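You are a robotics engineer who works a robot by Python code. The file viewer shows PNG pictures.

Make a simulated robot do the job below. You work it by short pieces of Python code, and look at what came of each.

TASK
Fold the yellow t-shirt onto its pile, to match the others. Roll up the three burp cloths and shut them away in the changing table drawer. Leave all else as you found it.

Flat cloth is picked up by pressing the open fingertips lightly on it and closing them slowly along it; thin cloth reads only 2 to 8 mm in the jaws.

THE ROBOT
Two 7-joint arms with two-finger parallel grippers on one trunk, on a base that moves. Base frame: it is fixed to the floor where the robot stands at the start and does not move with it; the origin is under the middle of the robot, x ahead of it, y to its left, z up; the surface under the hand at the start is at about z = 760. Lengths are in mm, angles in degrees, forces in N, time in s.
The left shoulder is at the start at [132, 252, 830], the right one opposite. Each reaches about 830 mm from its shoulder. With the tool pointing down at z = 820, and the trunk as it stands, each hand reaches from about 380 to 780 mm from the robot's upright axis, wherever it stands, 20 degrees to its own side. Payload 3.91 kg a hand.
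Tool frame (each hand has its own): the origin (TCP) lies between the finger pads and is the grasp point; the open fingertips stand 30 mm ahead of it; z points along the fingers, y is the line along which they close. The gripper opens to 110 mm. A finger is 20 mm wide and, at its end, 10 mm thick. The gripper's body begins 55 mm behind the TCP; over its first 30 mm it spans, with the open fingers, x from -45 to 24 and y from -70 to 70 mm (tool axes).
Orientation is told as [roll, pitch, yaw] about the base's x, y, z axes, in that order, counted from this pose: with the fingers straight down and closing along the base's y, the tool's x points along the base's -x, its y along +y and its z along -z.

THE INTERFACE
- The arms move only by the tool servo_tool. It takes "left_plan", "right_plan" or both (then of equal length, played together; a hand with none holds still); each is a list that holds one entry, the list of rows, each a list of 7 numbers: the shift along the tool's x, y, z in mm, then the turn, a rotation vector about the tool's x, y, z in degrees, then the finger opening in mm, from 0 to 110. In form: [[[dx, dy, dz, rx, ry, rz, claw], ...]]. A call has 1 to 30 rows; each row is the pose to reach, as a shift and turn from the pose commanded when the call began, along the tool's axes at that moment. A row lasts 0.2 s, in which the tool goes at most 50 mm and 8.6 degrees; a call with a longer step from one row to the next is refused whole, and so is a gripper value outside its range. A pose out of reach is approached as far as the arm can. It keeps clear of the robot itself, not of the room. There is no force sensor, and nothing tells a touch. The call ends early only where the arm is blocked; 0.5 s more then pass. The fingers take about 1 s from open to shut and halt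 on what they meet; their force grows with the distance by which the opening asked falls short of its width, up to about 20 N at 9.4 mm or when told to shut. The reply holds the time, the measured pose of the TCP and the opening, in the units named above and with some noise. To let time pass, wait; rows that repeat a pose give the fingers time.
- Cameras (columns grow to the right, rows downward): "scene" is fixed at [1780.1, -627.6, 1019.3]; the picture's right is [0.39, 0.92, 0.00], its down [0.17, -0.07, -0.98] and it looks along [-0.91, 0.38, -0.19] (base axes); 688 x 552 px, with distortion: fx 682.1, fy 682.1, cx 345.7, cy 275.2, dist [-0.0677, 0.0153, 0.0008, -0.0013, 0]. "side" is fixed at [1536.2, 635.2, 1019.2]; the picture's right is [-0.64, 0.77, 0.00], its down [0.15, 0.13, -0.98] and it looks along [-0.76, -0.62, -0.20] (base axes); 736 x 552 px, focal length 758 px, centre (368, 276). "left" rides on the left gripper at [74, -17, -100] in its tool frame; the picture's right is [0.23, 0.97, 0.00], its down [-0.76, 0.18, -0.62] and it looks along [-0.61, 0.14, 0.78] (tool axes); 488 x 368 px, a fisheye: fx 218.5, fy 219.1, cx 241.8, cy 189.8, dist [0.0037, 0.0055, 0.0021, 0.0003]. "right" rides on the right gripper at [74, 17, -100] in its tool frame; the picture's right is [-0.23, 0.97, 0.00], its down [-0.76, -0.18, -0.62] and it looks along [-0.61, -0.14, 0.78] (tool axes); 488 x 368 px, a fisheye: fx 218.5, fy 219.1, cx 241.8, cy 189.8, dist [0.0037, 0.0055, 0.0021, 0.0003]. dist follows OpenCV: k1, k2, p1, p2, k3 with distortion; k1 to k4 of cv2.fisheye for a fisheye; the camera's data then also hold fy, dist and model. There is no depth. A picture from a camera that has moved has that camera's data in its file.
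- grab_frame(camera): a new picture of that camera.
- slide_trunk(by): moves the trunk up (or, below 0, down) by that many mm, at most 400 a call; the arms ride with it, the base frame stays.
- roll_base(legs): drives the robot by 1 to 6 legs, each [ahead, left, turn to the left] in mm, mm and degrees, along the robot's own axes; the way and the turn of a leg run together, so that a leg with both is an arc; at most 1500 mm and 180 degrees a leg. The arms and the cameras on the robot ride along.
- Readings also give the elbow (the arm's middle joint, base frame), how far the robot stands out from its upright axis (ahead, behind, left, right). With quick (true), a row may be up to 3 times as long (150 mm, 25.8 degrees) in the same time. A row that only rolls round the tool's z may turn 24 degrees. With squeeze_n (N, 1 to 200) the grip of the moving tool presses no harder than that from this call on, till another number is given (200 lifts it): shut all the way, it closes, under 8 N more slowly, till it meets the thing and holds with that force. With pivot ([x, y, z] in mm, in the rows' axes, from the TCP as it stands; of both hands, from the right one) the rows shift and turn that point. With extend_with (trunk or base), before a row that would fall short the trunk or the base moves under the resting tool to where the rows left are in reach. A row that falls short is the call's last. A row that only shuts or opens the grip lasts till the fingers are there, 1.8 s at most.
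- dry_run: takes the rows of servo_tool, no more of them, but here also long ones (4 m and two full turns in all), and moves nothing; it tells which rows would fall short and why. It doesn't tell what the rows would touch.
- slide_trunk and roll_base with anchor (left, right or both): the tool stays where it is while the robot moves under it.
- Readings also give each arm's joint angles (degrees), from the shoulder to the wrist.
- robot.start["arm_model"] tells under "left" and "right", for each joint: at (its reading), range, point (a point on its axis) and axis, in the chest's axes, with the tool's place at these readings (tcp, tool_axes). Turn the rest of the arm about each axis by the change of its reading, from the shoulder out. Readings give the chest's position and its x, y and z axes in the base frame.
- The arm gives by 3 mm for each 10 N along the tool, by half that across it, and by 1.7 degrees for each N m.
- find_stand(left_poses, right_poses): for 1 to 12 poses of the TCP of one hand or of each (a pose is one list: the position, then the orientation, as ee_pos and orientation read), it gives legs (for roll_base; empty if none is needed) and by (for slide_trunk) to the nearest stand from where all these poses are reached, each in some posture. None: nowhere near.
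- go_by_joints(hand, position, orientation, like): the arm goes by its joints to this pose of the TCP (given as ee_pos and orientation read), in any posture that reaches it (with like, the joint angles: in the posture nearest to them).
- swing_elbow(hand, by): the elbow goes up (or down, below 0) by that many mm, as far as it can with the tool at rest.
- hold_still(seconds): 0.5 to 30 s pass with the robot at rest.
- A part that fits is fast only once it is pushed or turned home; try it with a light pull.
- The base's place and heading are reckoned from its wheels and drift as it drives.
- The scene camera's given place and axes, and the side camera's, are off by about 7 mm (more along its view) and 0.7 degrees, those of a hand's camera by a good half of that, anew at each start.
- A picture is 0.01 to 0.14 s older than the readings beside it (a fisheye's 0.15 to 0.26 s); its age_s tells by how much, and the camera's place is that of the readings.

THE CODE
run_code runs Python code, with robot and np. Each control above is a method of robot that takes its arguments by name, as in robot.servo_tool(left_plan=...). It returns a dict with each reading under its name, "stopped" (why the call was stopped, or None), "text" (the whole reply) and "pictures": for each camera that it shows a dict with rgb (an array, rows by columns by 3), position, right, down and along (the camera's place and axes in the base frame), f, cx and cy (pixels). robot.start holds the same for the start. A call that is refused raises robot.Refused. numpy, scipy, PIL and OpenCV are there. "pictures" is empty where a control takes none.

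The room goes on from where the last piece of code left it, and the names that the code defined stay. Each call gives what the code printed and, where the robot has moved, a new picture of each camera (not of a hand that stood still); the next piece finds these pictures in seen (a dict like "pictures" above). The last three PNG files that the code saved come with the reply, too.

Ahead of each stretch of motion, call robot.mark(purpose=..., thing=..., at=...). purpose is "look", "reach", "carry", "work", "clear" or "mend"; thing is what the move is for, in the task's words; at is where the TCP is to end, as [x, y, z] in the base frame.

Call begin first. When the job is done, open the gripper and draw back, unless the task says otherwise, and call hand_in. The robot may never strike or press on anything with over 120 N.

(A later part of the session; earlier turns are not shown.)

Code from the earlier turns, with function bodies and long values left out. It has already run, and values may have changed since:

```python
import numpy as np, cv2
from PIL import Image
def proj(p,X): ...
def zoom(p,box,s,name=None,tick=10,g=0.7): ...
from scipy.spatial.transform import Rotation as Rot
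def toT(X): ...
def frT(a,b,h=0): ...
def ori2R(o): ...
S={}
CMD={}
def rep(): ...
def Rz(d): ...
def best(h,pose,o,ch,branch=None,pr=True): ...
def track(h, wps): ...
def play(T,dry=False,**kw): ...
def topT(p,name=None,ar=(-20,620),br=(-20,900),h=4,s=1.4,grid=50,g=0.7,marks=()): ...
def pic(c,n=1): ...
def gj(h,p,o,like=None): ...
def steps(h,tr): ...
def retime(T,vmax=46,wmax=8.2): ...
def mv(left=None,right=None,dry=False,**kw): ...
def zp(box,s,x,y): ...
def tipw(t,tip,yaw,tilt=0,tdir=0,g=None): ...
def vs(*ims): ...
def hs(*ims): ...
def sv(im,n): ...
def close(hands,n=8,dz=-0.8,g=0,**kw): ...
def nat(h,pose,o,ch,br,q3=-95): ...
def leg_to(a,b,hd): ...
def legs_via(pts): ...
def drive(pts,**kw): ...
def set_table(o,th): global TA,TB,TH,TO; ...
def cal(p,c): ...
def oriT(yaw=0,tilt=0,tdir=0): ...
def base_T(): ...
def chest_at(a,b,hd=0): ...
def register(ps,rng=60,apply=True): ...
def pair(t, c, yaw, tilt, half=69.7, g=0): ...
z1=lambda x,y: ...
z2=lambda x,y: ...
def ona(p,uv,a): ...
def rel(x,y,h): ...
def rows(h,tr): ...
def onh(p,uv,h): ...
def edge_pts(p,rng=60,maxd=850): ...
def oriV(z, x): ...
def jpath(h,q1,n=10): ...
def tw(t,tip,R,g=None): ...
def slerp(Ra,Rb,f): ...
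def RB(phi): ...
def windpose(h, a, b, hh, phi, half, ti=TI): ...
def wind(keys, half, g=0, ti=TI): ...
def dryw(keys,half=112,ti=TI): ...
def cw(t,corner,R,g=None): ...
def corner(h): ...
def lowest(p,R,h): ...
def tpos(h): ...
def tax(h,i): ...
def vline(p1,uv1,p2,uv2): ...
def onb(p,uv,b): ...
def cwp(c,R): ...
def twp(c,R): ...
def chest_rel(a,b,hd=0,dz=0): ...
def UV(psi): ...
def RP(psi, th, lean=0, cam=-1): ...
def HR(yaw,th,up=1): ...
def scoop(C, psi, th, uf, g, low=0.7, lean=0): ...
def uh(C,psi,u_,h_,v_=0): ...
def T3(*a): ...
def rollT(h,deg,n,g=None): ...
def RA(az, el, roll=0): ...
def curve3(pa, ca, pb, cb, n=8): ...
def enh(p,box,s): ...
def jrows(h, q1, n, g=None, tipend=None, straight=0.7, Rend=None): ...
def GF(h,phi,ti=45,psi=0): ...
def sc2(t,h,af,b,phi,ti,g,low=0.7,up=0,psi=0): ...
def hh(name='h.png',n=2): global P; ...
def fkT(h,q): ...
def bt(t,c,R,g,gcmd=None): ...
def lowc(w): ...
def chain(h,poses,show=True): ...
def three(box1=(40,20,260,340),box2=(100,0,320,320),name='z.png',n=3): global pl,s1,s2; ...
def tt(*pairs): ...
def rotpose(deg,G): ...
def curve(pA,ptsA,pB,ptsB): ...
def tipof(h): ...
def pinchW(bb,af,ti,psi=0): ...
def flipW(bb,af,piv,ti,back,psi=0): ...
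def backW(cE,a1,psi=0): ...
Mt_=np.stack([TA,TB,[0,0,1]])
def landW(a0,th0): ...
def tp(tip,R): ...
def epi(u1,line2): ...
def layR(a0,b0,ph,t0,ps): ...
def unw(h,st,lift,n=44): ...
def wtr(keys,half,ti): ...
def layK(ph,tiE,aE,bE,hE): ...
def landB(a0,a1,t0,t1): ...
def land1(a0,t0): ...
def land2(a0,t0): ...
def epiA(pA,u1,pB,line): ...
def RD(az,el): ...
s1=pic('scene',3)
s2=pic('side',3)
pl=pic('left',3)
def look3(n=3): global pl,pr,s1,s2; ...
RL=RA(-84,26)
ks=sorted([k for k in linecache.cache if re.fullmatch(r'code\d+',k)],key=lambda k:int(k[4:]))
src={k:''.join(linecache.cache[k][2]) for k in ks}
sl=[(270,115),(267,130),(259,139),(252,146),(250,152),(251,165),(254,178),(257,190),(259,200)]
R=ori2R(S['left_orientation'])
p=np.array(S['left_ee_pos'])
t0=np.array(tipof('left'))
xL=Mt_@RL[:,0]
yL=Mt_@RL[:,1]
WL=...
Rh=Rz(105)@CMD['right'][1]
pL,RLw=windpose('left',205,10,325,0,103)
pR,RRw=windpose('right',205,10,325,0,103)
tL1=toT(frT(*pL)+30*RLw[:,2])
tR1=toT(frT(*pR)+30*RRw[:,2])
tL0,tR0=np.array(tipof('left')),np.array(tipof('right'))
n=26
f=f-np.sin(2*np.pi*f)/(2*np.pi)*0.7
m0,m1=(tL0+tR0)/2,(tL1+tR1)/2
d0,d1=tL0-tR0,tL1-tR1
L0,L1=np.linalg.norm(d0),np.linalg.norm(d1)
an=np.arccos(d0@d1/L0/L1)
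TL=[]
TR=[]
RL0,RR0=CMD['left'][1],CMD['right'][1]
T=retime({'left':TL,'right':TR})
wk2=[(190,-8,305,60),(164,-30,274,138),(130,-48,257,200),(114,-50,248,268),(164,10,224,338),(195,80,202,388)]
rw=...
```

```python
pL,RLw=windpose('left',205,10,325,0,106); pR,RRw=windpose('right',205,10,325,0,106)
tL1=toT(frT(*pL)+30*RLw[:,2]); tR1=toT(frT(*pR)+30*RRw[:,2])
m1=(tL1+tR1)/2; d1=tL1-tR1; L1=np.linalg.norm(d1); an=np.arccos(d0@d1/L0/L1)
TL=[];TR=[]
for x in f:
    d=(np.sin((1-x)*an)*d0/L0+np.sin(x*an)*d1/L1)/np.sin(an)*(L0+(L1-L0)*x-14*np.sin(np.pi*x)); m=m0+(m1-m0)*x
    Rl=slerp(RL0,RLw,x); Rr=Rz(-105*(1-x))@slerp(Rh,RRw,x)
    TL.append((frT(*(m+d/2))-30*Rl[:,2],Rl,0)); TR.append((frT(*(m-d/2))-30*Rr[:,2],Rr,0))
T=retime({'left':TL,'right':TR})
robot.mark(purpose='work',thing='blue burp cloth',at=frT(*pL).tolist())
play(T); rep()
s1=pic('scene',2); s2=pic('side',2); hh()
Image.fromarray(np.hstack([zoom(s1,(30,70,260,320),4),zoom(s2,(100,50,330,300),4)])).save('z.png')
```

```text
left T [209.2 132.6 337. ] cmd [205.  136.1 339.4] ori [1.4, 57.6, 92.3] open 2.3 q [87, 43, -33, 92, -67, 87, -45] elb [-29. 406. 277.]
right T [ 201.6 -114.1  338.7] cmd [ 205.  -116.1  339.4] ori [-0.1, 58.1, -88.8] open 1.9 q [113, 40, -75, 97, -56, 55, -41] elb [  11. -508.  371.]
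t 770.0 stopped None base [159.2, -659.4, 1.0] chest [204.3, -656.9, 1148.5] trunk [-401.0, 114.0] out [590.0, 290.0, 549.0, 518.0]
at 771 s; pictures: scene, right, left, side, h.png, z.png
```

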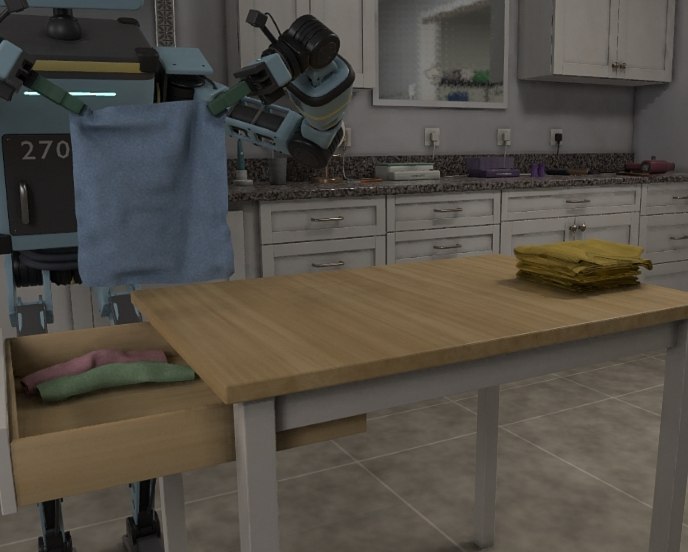

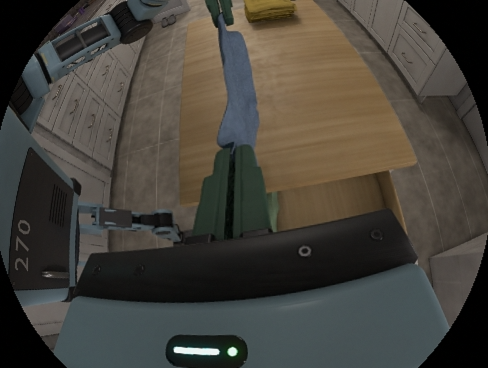

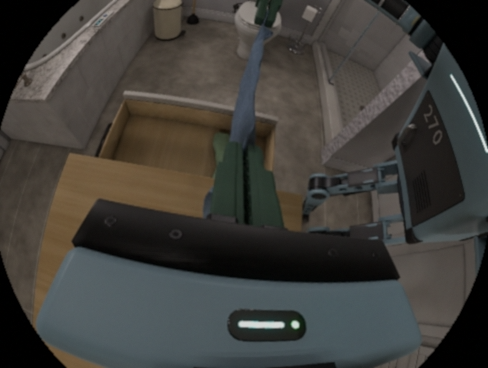

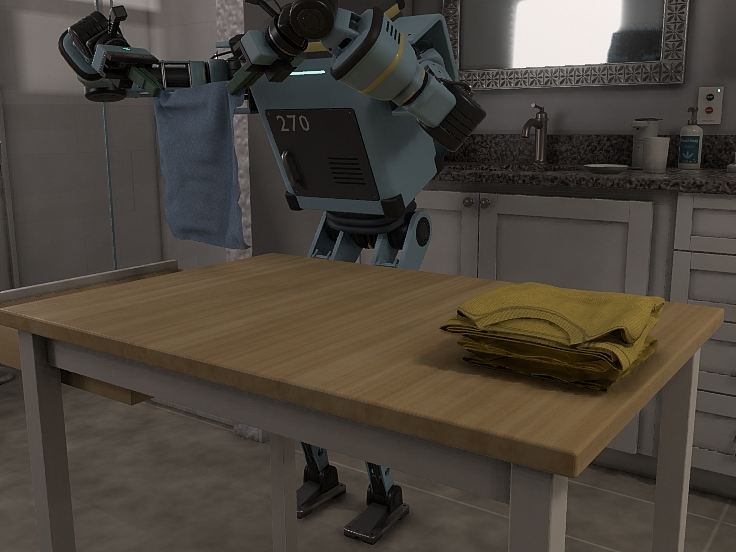

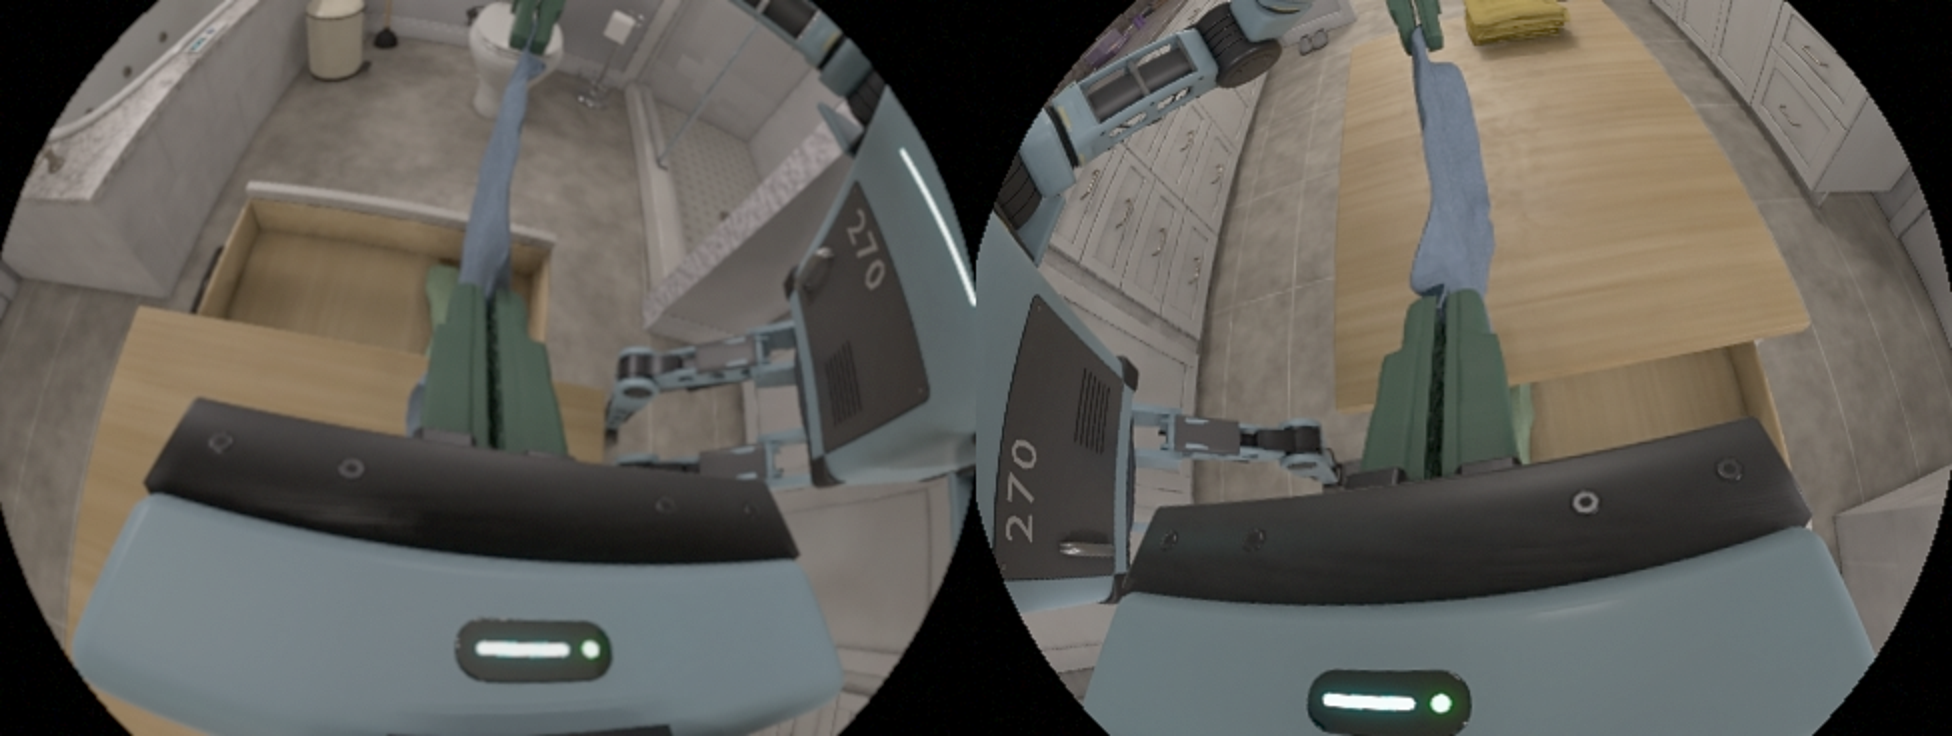

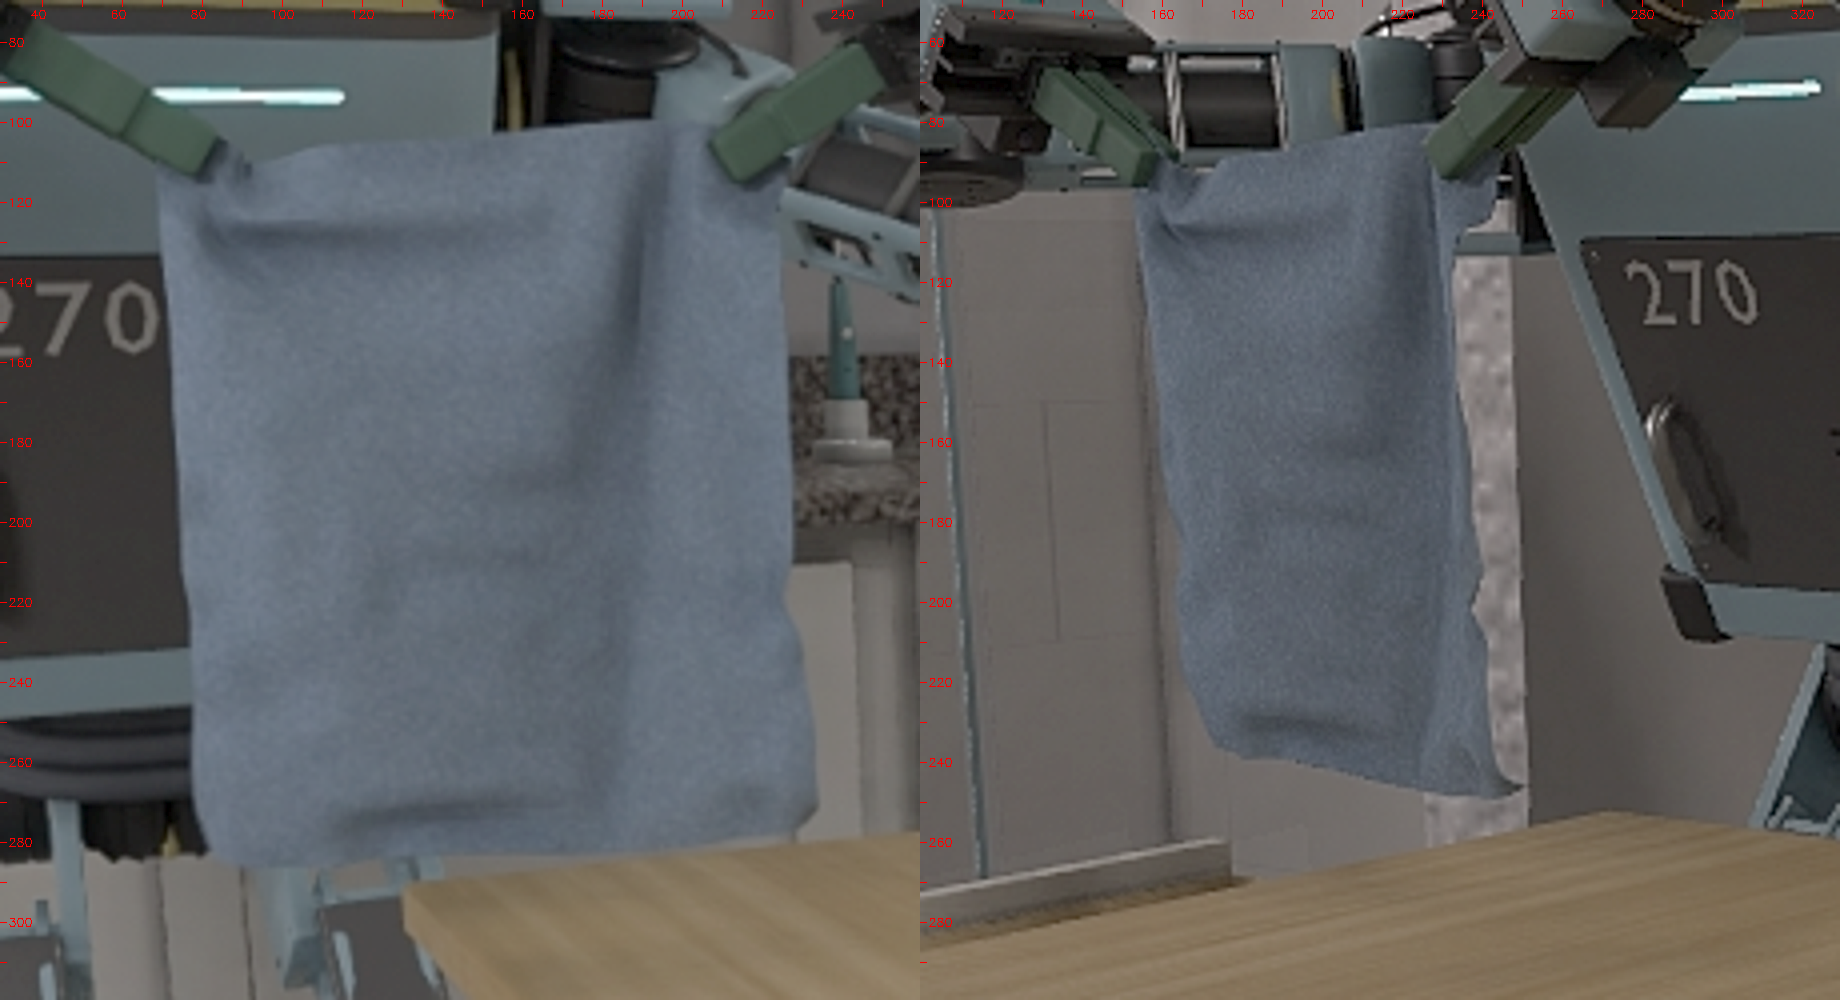

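```python
Ka=[(0,205,10,325,0),(4,202,7,321,14),(11,190,-8,305,60)]
T=retime(wind(Ka,[106,110,111.5]))
robot.mark(purpose='work',thing='blue burp cloth',at=T['left'][-1][0].tolist())
play(T); rep()
s1=pic('scene',2); s2=pic('side',2); hh()
Image.fromarray(np.hstack([zoom(s1,(20,70,250,320),4),zoom(s2,(100,50,330,300),4)])).save('z.png')
```

```text
left T [206.8 119.4 309.8] cmd [202.5 123.6 312.2] ori [73.2, 24.1, 144.9] open 2.3 q [91, 34, -42, 69, -45, 104, -8] elb [  7. 357. 272.]
right T [ 201.7 -137.4  312.7] cmd [ 202.5 -139.6  312.2] ori [-72.9, 25.1, -142.9] open 1.9 q [108, 33, -78, 74, -26, 81, -18] elb [  33. -472.  339.]
t 774.0 stopped None base [159.2, -659.5, 1.0] chest [205.2, -657.9, 1144.7] trunk [-401.0, 114.0] out [679.0, 291.0, 499.0, 481.0]
at 774 s; pictures: scene, right, left, side, h.png, z.png
```

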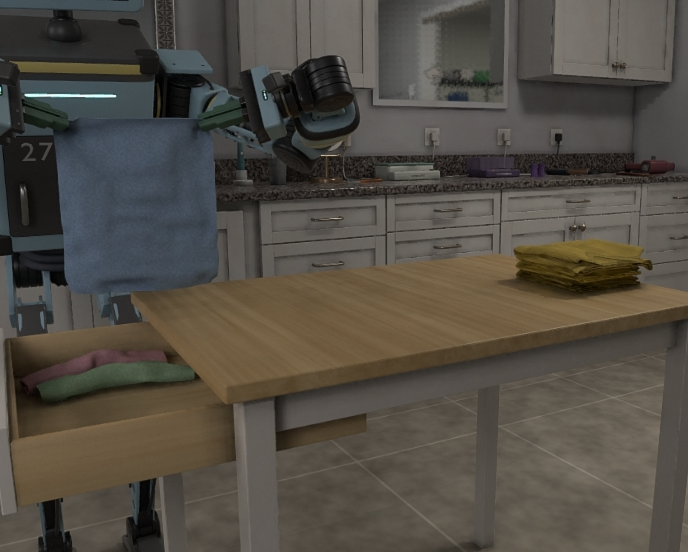

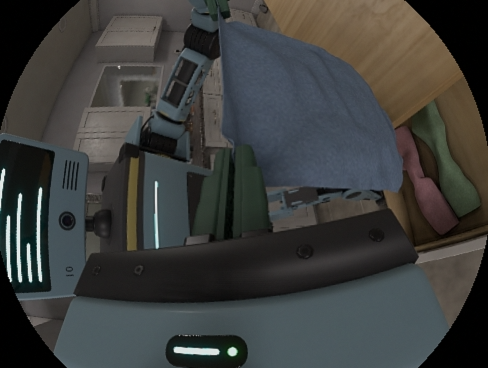

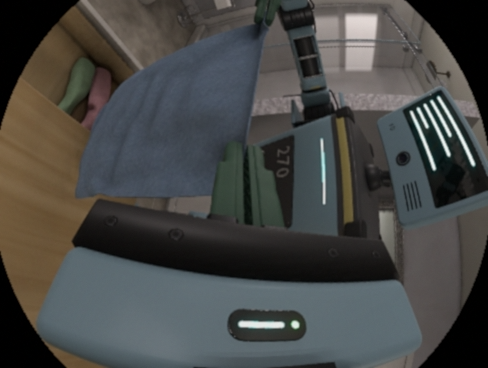

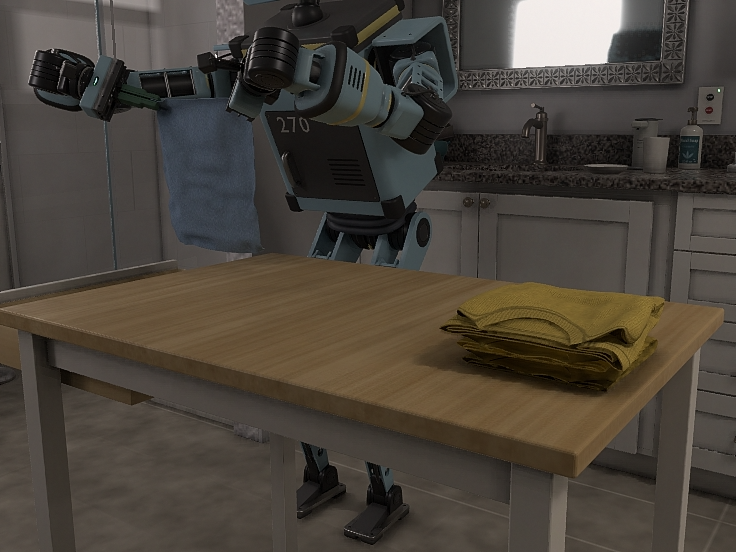

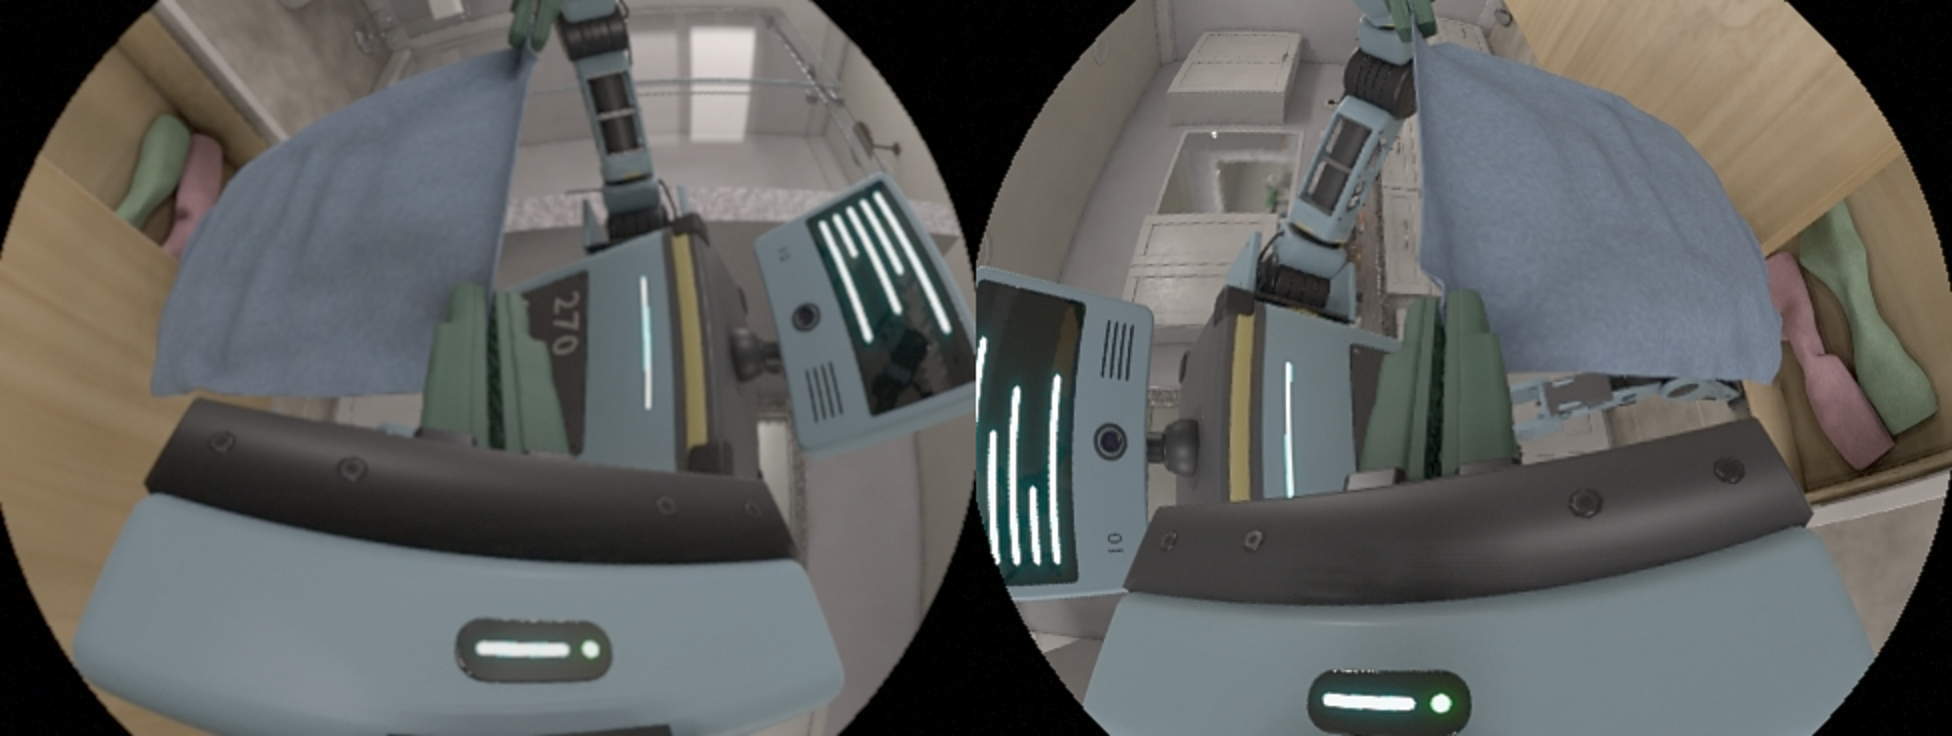

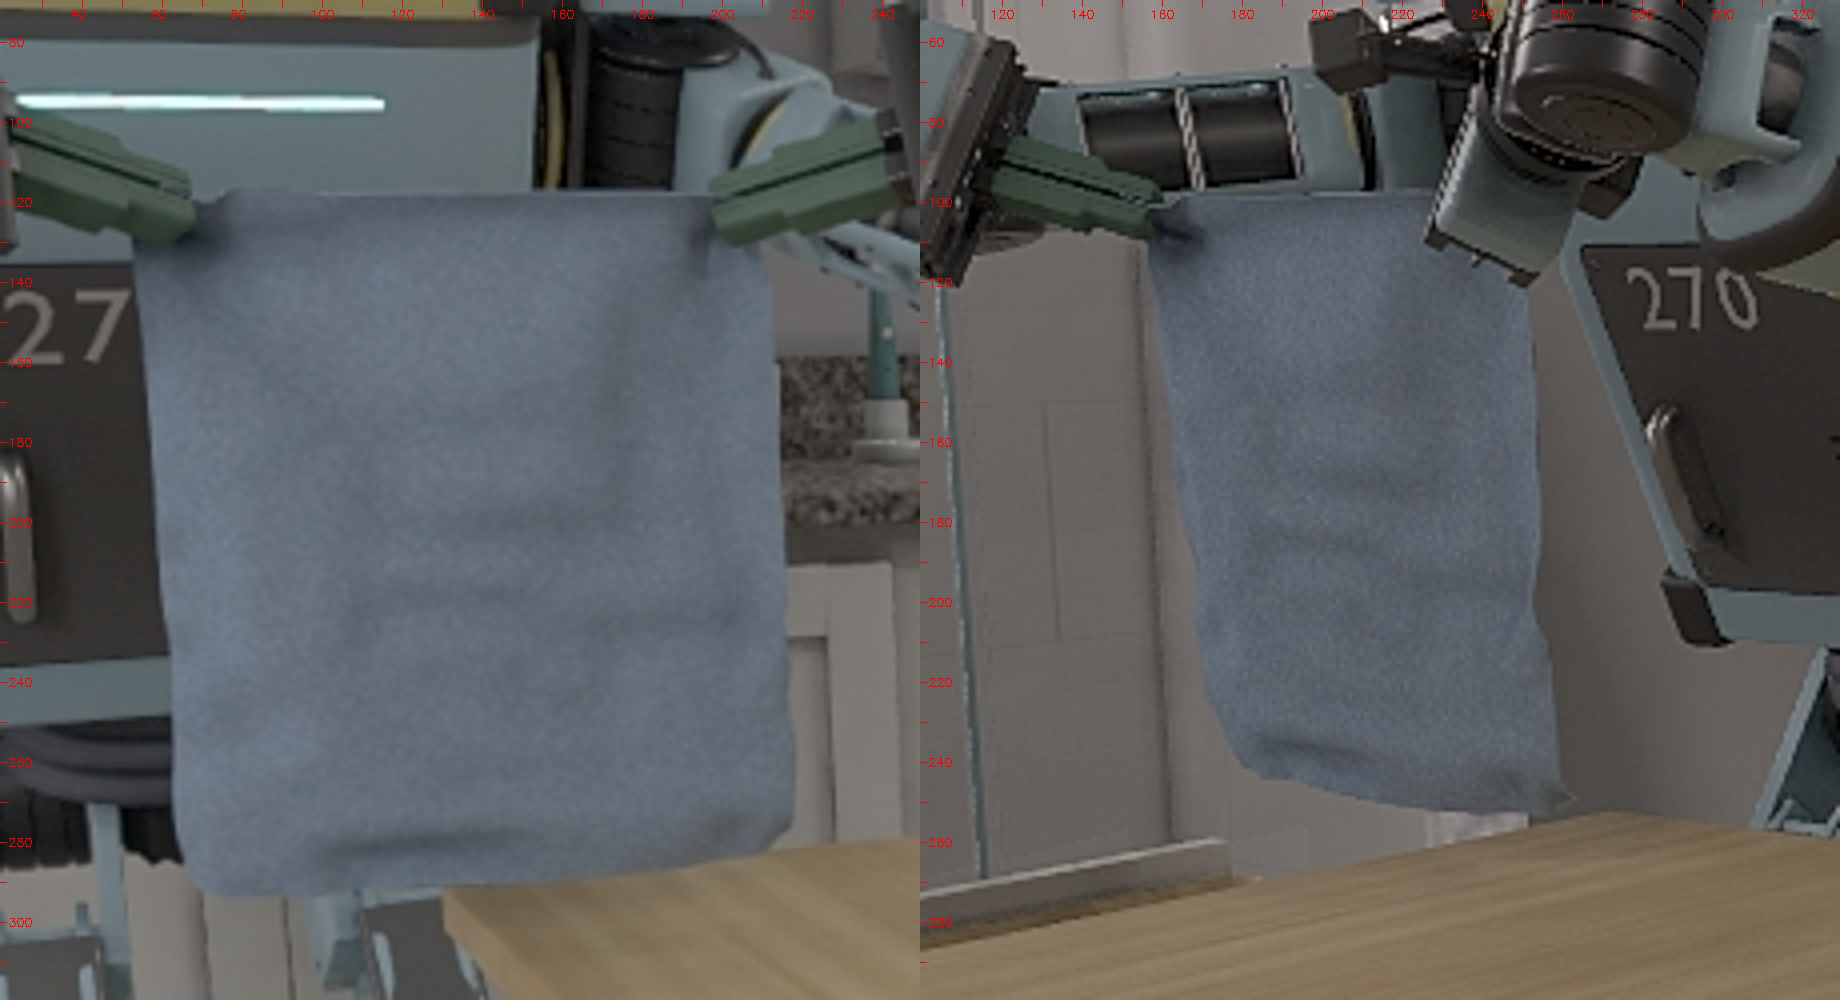

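```python
Kb=[(0,190,-8,305,60),(2,186,-11,300,72),(11,164,-30,274,138),(19,130,-48,257,200)]
K2=[(0,130,-48,257,200),(3,121,-51,254,215),(10,114,-50,248,268),(19,164,10,224,338),(26,195,80,202,388)]
Tb=wind(Kb,[111.5,112,112.5,112.5]); T2=wind(K2,112.5)
Tall={h:Tb[h]+T2[h] for h in Tb}; r=play(dict(Tall),dry=True)
if 'every' in r['text']:
    T=retime(Tb); robot.mark(purpose='work',thing='blue burp cloth',at=T['left'][-1][0].tolist())
    play(T); rep()
    s1=pic('scene',2); s2=pic('side',2); hh()
    Image.fromarray(np.hstack([zoom(s1,(0,70,230,320),4),zoom(s2,(100,50,330,300),4)])).save('z.png')
```

```text
left rows 45 max step 13.2 mm 8.1 deg
right rows 45 max step 13.2 mm 8.1 deg
every row is in reach
left T [129.   82.5 241.6] cmd [125.1  84.6 243.5] ori [-144.0, -53.0, 60.8] open 2.3 q [55, 53, -52, 108, 13, 47, 73] elb [-140.  442.  192.]
right T [ 123.4 -178.4  243.6] cmd [ 125.1 -180.6  243.5] ori [146.0, -52.9, -60.6] open 1.9 q [82, 55, -88, 110, 40, 51, 47] elb [ -82. -572.  257.]
t 779.0 stopped None base [159.2, -659.4, 1.0] chest [206.1, -658.8, 1145.1] trunk [-401.0, 114.0] out [501.0, 291.0, 584.0, 576.0]
at 779 s; pictures: scene, right, left, side, h.png, z.png
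```

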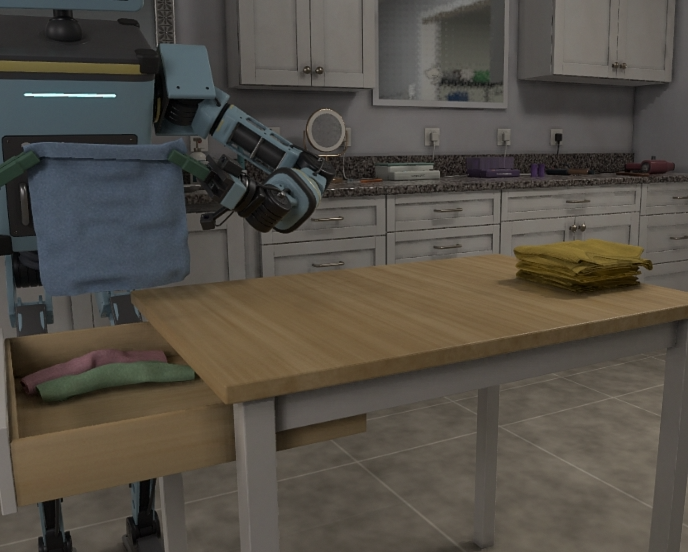

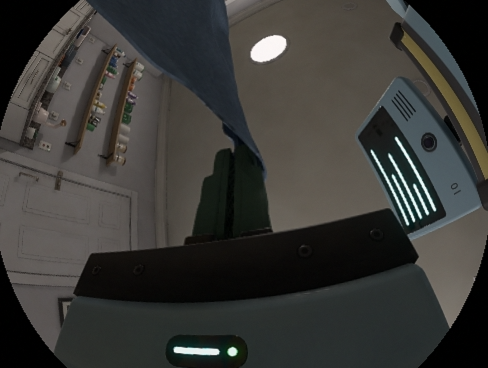

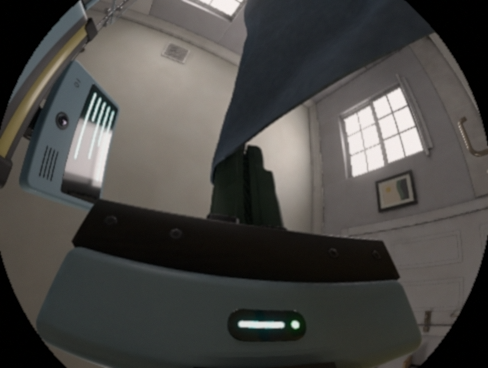

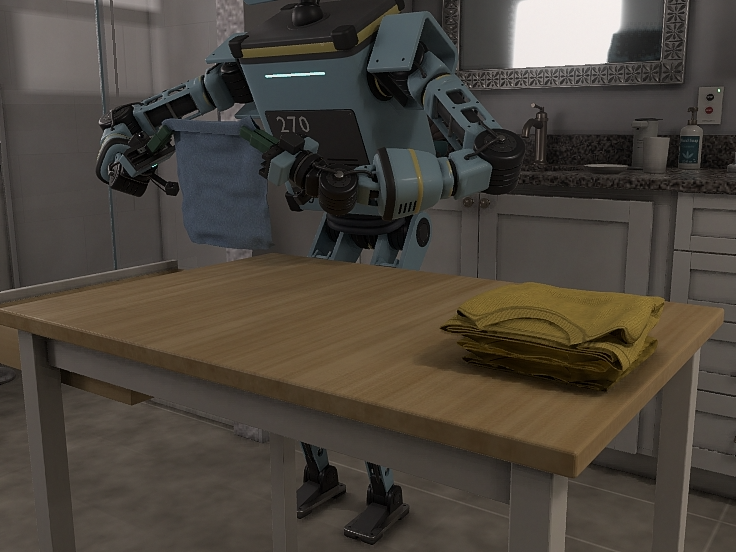

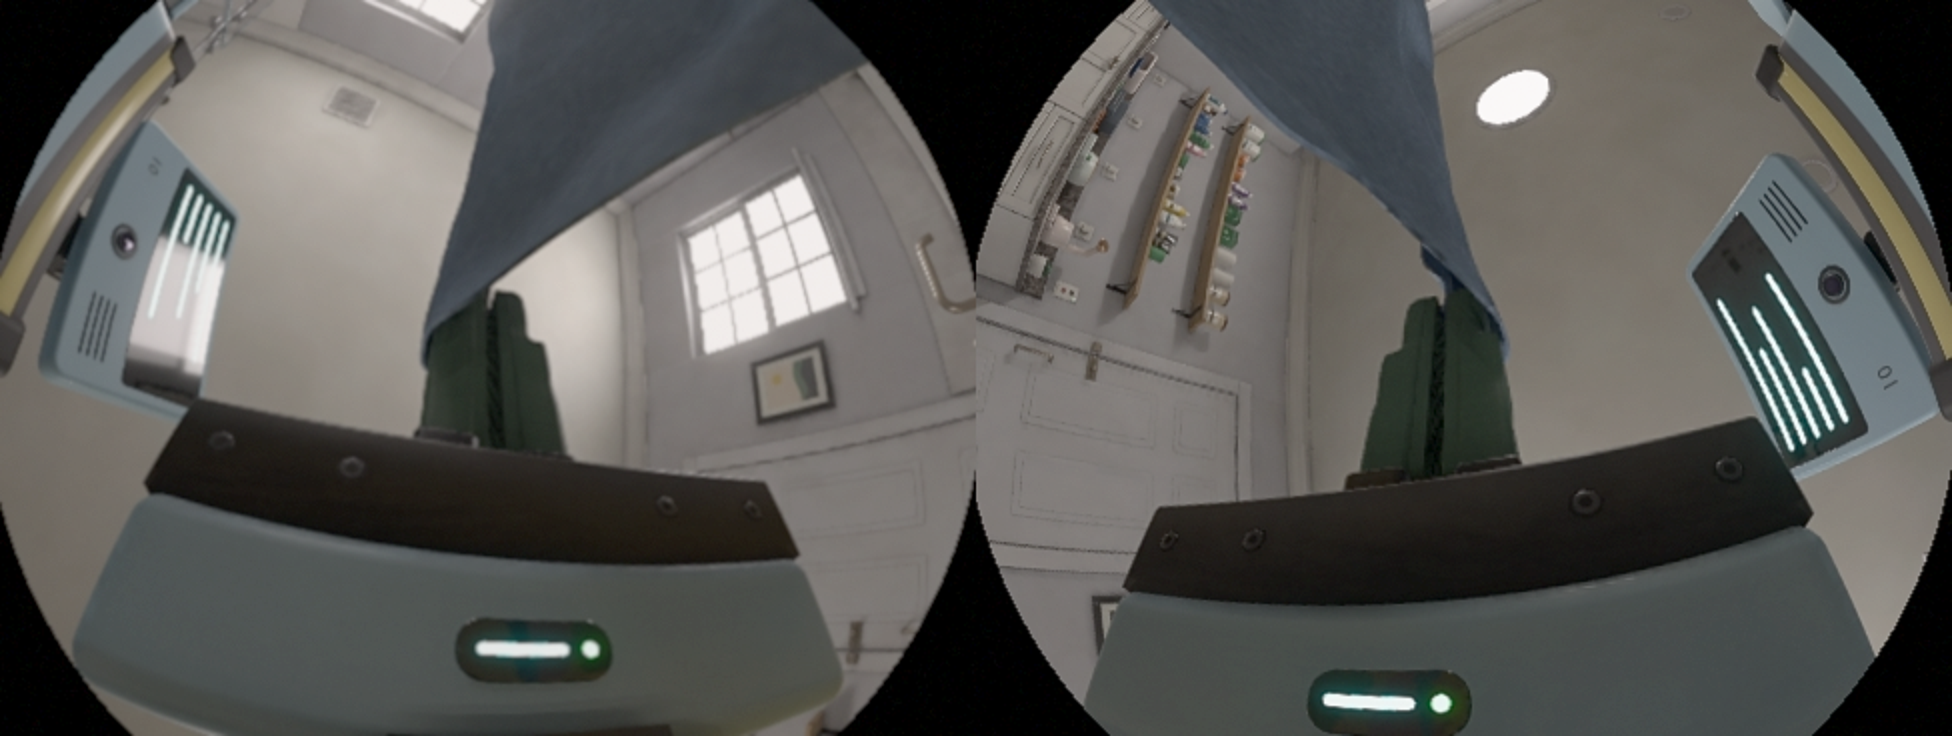

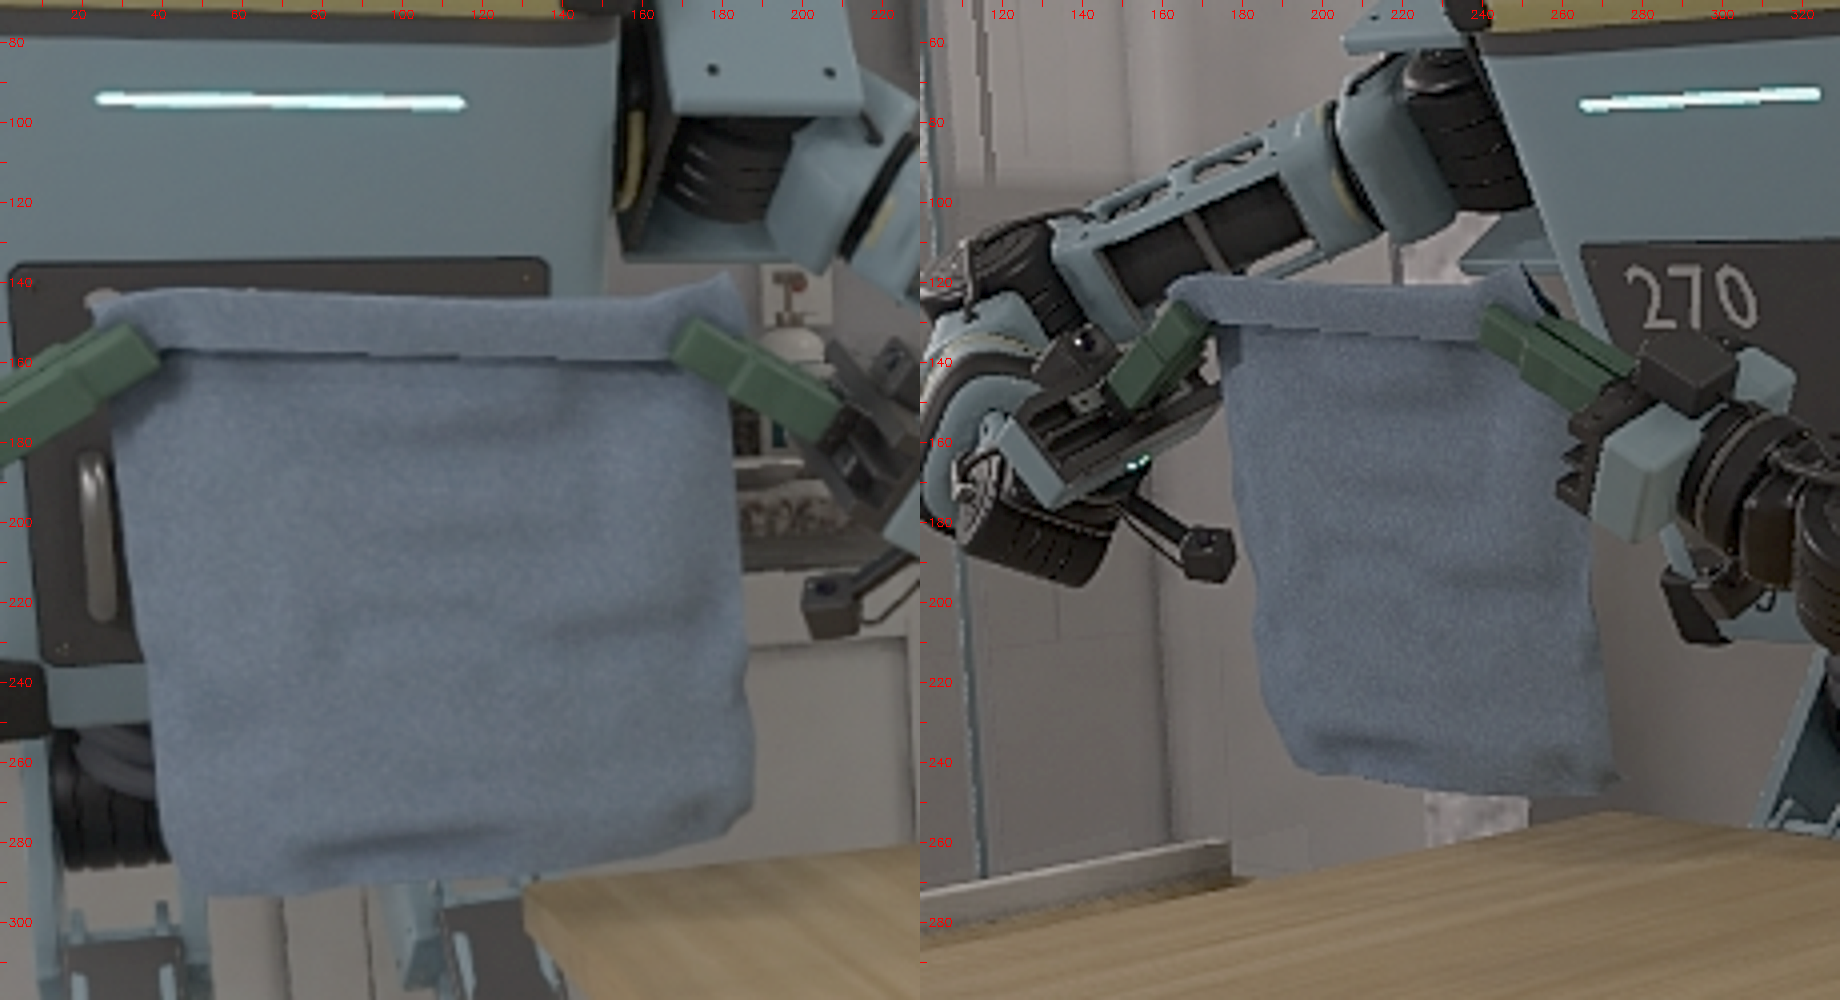

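```python
T=retime(wind(K2,[112.5,113,113.5,113.5,113.5])); robot.mark(purpose='work',thing='blue burp cloth',at=T['left'][-1][0].tolist())
play(T); rep()
s1=pic('scene',2); s2=pic('side',2); hh()
Image.fromarray(np.hstack([zoom(s1,(80,120,310,340),4),zoom(s2,(110,90,340,310),4)])).save('z.png')
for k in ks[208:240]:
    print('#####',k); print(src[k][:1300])
```

```text
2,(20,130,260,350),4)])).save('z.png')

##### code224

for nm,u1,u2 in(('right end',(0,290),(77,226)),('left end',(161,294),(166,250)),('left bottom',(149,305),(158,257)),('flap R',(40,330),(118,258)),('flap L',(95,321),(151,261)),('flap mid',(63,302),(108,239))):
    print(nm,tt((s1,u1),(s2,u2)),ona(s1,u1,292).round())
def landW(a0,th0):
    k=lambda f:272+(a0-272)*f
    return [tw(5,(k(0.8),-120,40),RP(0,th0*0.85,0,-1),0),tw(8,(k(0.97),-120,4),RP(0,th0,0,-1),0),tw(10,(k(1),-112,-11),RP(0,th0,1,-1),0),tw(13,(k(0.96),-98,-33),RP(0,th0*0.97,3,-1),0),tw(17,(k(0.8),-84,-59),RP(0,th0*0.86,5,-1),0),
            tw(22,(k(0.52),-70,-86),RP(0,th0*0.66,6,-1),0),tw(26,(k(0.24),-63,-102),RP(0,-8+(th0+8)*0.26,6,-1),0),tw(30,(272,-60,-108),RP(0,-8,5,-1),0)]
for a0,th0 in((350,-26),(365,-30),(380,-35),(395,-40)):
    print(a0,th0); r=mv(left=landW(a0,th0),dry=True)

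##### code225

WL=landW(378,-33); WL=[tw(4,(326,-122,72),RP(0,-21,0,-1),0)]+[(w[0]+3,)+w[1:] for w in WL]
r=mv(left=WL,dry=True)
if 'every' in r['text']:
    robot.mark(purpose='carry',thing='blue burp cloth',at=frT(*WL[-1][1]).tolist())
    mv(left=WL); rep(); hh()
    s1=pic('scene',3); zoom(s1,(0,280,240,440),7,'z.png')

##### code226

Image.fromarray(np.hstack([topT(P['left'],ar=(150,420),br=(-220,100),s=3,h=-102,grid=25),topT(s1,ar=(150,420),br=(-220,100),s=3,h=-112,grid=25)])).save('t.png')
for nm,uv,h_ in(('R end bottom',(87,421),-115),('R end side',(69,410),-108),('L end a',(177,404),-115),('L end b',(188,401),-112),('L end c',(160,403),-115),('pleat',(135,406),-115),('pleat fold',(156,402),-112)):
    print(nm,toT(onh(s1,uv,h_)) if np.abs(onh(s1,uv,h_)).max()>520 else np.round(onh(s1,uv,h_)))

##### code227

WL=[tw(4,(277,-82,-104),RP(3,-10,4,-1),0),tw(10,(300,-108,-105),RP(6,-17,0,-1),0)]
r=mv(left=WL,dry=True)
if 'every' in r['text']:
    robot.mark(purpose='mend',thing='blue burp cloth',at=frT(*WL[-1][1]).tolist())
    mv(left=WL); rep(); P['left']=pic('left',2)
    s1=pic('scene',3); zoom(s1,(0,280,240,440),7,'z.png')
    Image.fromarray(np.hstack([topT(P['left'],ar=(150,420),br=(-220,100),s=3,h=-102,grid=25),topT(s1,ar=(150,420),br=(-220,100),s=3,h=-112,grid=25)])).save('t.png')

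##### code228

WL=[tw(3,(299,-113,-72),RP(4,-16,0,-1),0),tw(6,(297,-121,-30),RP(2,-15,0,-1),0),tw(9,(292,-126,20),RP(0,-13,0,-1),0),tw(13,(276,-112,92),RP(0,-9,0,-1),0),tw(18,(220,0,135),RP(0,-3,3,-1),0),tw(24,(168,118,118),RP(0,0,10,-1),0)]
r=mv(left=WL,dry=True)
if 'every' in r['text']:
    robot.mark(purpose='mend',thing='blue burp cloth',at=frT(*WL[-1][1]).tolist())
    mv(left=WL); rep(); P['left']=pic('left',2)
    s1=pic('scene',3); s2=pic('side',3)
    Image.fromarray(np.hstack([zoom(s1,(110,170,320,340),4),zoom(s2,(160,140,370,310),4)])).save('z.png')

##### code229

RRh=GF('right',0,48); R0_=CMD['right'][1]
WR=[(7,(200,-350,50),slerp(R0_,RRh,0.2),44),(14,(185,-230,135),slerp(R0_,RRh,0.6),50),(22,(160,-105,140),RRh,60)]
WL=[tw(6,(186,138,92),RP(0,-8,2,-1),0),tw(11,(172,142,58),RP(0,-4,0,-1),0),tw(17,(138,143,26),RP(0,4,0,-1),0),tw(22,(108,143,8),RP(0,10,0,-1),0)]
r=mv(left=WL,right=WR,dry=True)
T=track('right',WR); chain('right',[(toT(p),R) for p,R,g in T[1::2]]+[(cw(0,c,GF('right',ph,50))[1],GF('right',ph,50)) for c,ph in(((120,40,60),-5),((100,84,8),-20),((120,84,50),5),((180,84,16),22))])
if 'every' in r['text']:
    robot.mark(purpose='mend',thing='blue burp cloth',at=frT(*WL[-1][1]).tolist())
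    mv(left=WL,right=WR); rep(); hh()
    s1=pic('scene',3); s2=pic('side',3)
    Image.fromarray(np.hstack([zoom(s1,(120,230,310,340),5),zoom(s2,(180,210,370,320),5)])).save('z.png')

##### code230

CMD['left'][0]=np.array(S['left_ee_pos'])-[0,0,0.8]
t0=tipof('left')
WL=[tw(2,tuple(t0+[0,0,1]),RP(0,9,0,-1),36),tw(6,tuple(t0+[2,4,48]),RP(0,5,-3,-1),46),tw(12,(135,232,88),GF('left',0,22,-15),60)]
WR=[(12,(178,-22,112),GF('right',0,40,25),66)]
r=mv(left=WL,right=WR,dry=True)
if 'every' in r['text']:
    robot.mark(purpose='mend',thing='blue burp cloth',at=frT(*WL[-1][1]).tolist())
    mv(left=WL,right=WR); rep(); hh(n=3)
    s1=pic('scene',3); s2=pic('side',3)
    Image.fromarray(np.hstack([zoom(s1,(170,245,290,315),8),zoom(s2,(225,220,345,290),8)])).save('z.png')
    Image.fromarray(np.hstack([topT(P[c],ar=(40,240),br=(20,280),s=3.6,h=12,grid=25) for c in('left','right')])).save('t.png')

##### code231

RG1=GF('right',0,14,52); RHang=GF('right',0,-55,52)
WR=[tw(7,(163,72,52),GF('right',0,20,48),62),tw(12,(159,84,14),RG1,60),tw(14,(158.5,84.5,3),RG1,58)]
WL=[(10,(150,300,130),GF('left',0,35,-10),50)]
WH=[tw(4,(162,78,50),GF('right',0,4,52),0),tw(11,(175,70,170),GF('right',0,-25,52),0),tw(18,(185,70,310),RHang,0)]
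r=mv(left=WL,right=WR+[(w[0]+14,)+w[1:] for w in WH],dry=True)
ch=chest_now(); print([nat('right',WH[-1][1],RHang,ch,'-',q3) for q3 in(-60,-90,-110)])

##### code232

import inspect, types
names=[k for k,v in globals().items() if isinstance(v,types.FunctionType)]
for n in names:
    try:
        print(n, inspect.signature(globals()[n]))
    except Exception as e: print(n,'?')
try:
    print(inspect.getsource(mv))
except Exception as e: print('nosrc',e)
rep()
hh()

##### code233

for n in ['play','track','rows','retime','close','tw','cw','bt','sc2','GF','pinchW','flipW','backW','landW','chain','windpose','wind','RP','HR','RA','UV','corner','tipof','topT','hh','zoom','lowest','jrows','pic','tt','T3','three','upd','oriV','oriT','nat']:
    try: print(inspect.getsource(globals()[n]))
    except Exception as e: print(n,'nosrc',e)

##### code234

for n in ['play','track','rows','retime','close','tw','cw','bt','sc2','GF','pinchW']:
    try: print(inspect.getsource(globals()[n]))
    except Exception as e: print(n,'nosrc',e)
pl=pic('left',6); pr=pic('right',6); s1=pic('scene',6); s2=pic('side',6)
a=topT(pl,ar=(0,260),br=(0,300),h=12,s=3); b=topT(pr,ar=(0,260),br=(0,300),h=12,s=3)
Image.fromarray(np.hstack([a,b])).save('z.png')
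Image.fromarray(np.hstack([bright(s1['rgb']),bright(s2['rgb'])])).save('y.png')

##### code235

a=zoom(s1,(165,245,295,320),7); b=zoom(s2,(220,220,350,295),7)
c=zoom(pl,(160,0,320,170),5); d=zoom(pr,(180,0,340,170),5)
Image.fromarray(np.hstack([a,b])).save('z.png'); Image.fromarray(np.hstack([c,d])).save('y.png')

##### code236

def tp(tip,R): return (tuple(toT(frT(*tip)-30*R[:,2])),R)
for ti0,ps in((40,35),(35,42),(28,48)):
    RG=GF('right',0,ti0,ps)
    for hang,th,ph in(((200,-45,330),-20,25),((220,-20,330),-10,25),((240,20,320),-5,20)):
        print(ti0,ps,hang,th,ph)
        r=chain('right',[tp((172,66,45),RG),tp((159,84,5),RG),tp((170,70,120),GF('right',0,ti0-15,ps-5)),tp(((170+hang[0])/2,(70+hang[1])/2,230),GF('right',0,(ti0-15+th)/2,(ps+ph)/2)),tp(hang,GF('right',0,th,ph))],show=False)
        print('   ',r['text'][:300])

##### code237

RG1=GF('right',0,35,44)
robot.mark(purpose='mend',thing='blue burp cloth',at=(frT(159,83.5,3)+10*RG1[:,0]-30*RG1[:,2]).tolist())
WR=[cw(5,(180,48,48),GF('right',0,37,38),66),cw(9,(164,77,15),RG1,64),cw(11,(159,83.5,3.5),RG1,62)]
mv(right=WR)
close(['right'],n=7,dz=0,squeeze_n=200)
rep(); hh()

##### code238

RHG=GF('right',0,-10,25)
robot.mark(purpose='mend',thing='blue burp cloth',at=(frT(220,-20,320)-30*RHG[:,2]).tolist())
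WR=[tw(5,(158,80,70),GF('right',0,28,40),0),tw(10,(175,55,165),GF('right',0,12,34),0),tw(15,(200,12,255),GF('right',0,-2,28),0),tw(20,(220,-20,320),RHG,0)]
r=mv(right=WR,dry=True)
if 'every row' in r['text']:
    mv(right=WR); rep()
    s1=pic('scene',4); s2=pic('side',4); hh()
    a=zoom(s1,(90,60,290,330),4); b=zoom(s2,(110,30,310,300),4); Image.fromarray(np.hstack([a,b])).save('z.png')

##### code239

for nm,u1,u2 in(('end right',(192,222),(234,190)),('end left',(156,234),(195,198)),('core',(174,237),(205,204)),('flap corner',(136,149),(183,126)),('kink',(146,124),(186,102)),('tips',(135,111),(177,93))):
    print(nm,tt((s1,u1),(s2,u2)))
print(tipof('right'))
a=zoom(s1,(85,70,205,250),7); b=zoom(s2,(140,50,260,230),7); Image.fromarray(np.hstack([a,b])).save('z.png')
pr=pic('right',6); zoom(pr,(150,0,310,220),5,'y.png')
at 785 s; pictures: scene, right, left, side, h.png, z.png
```

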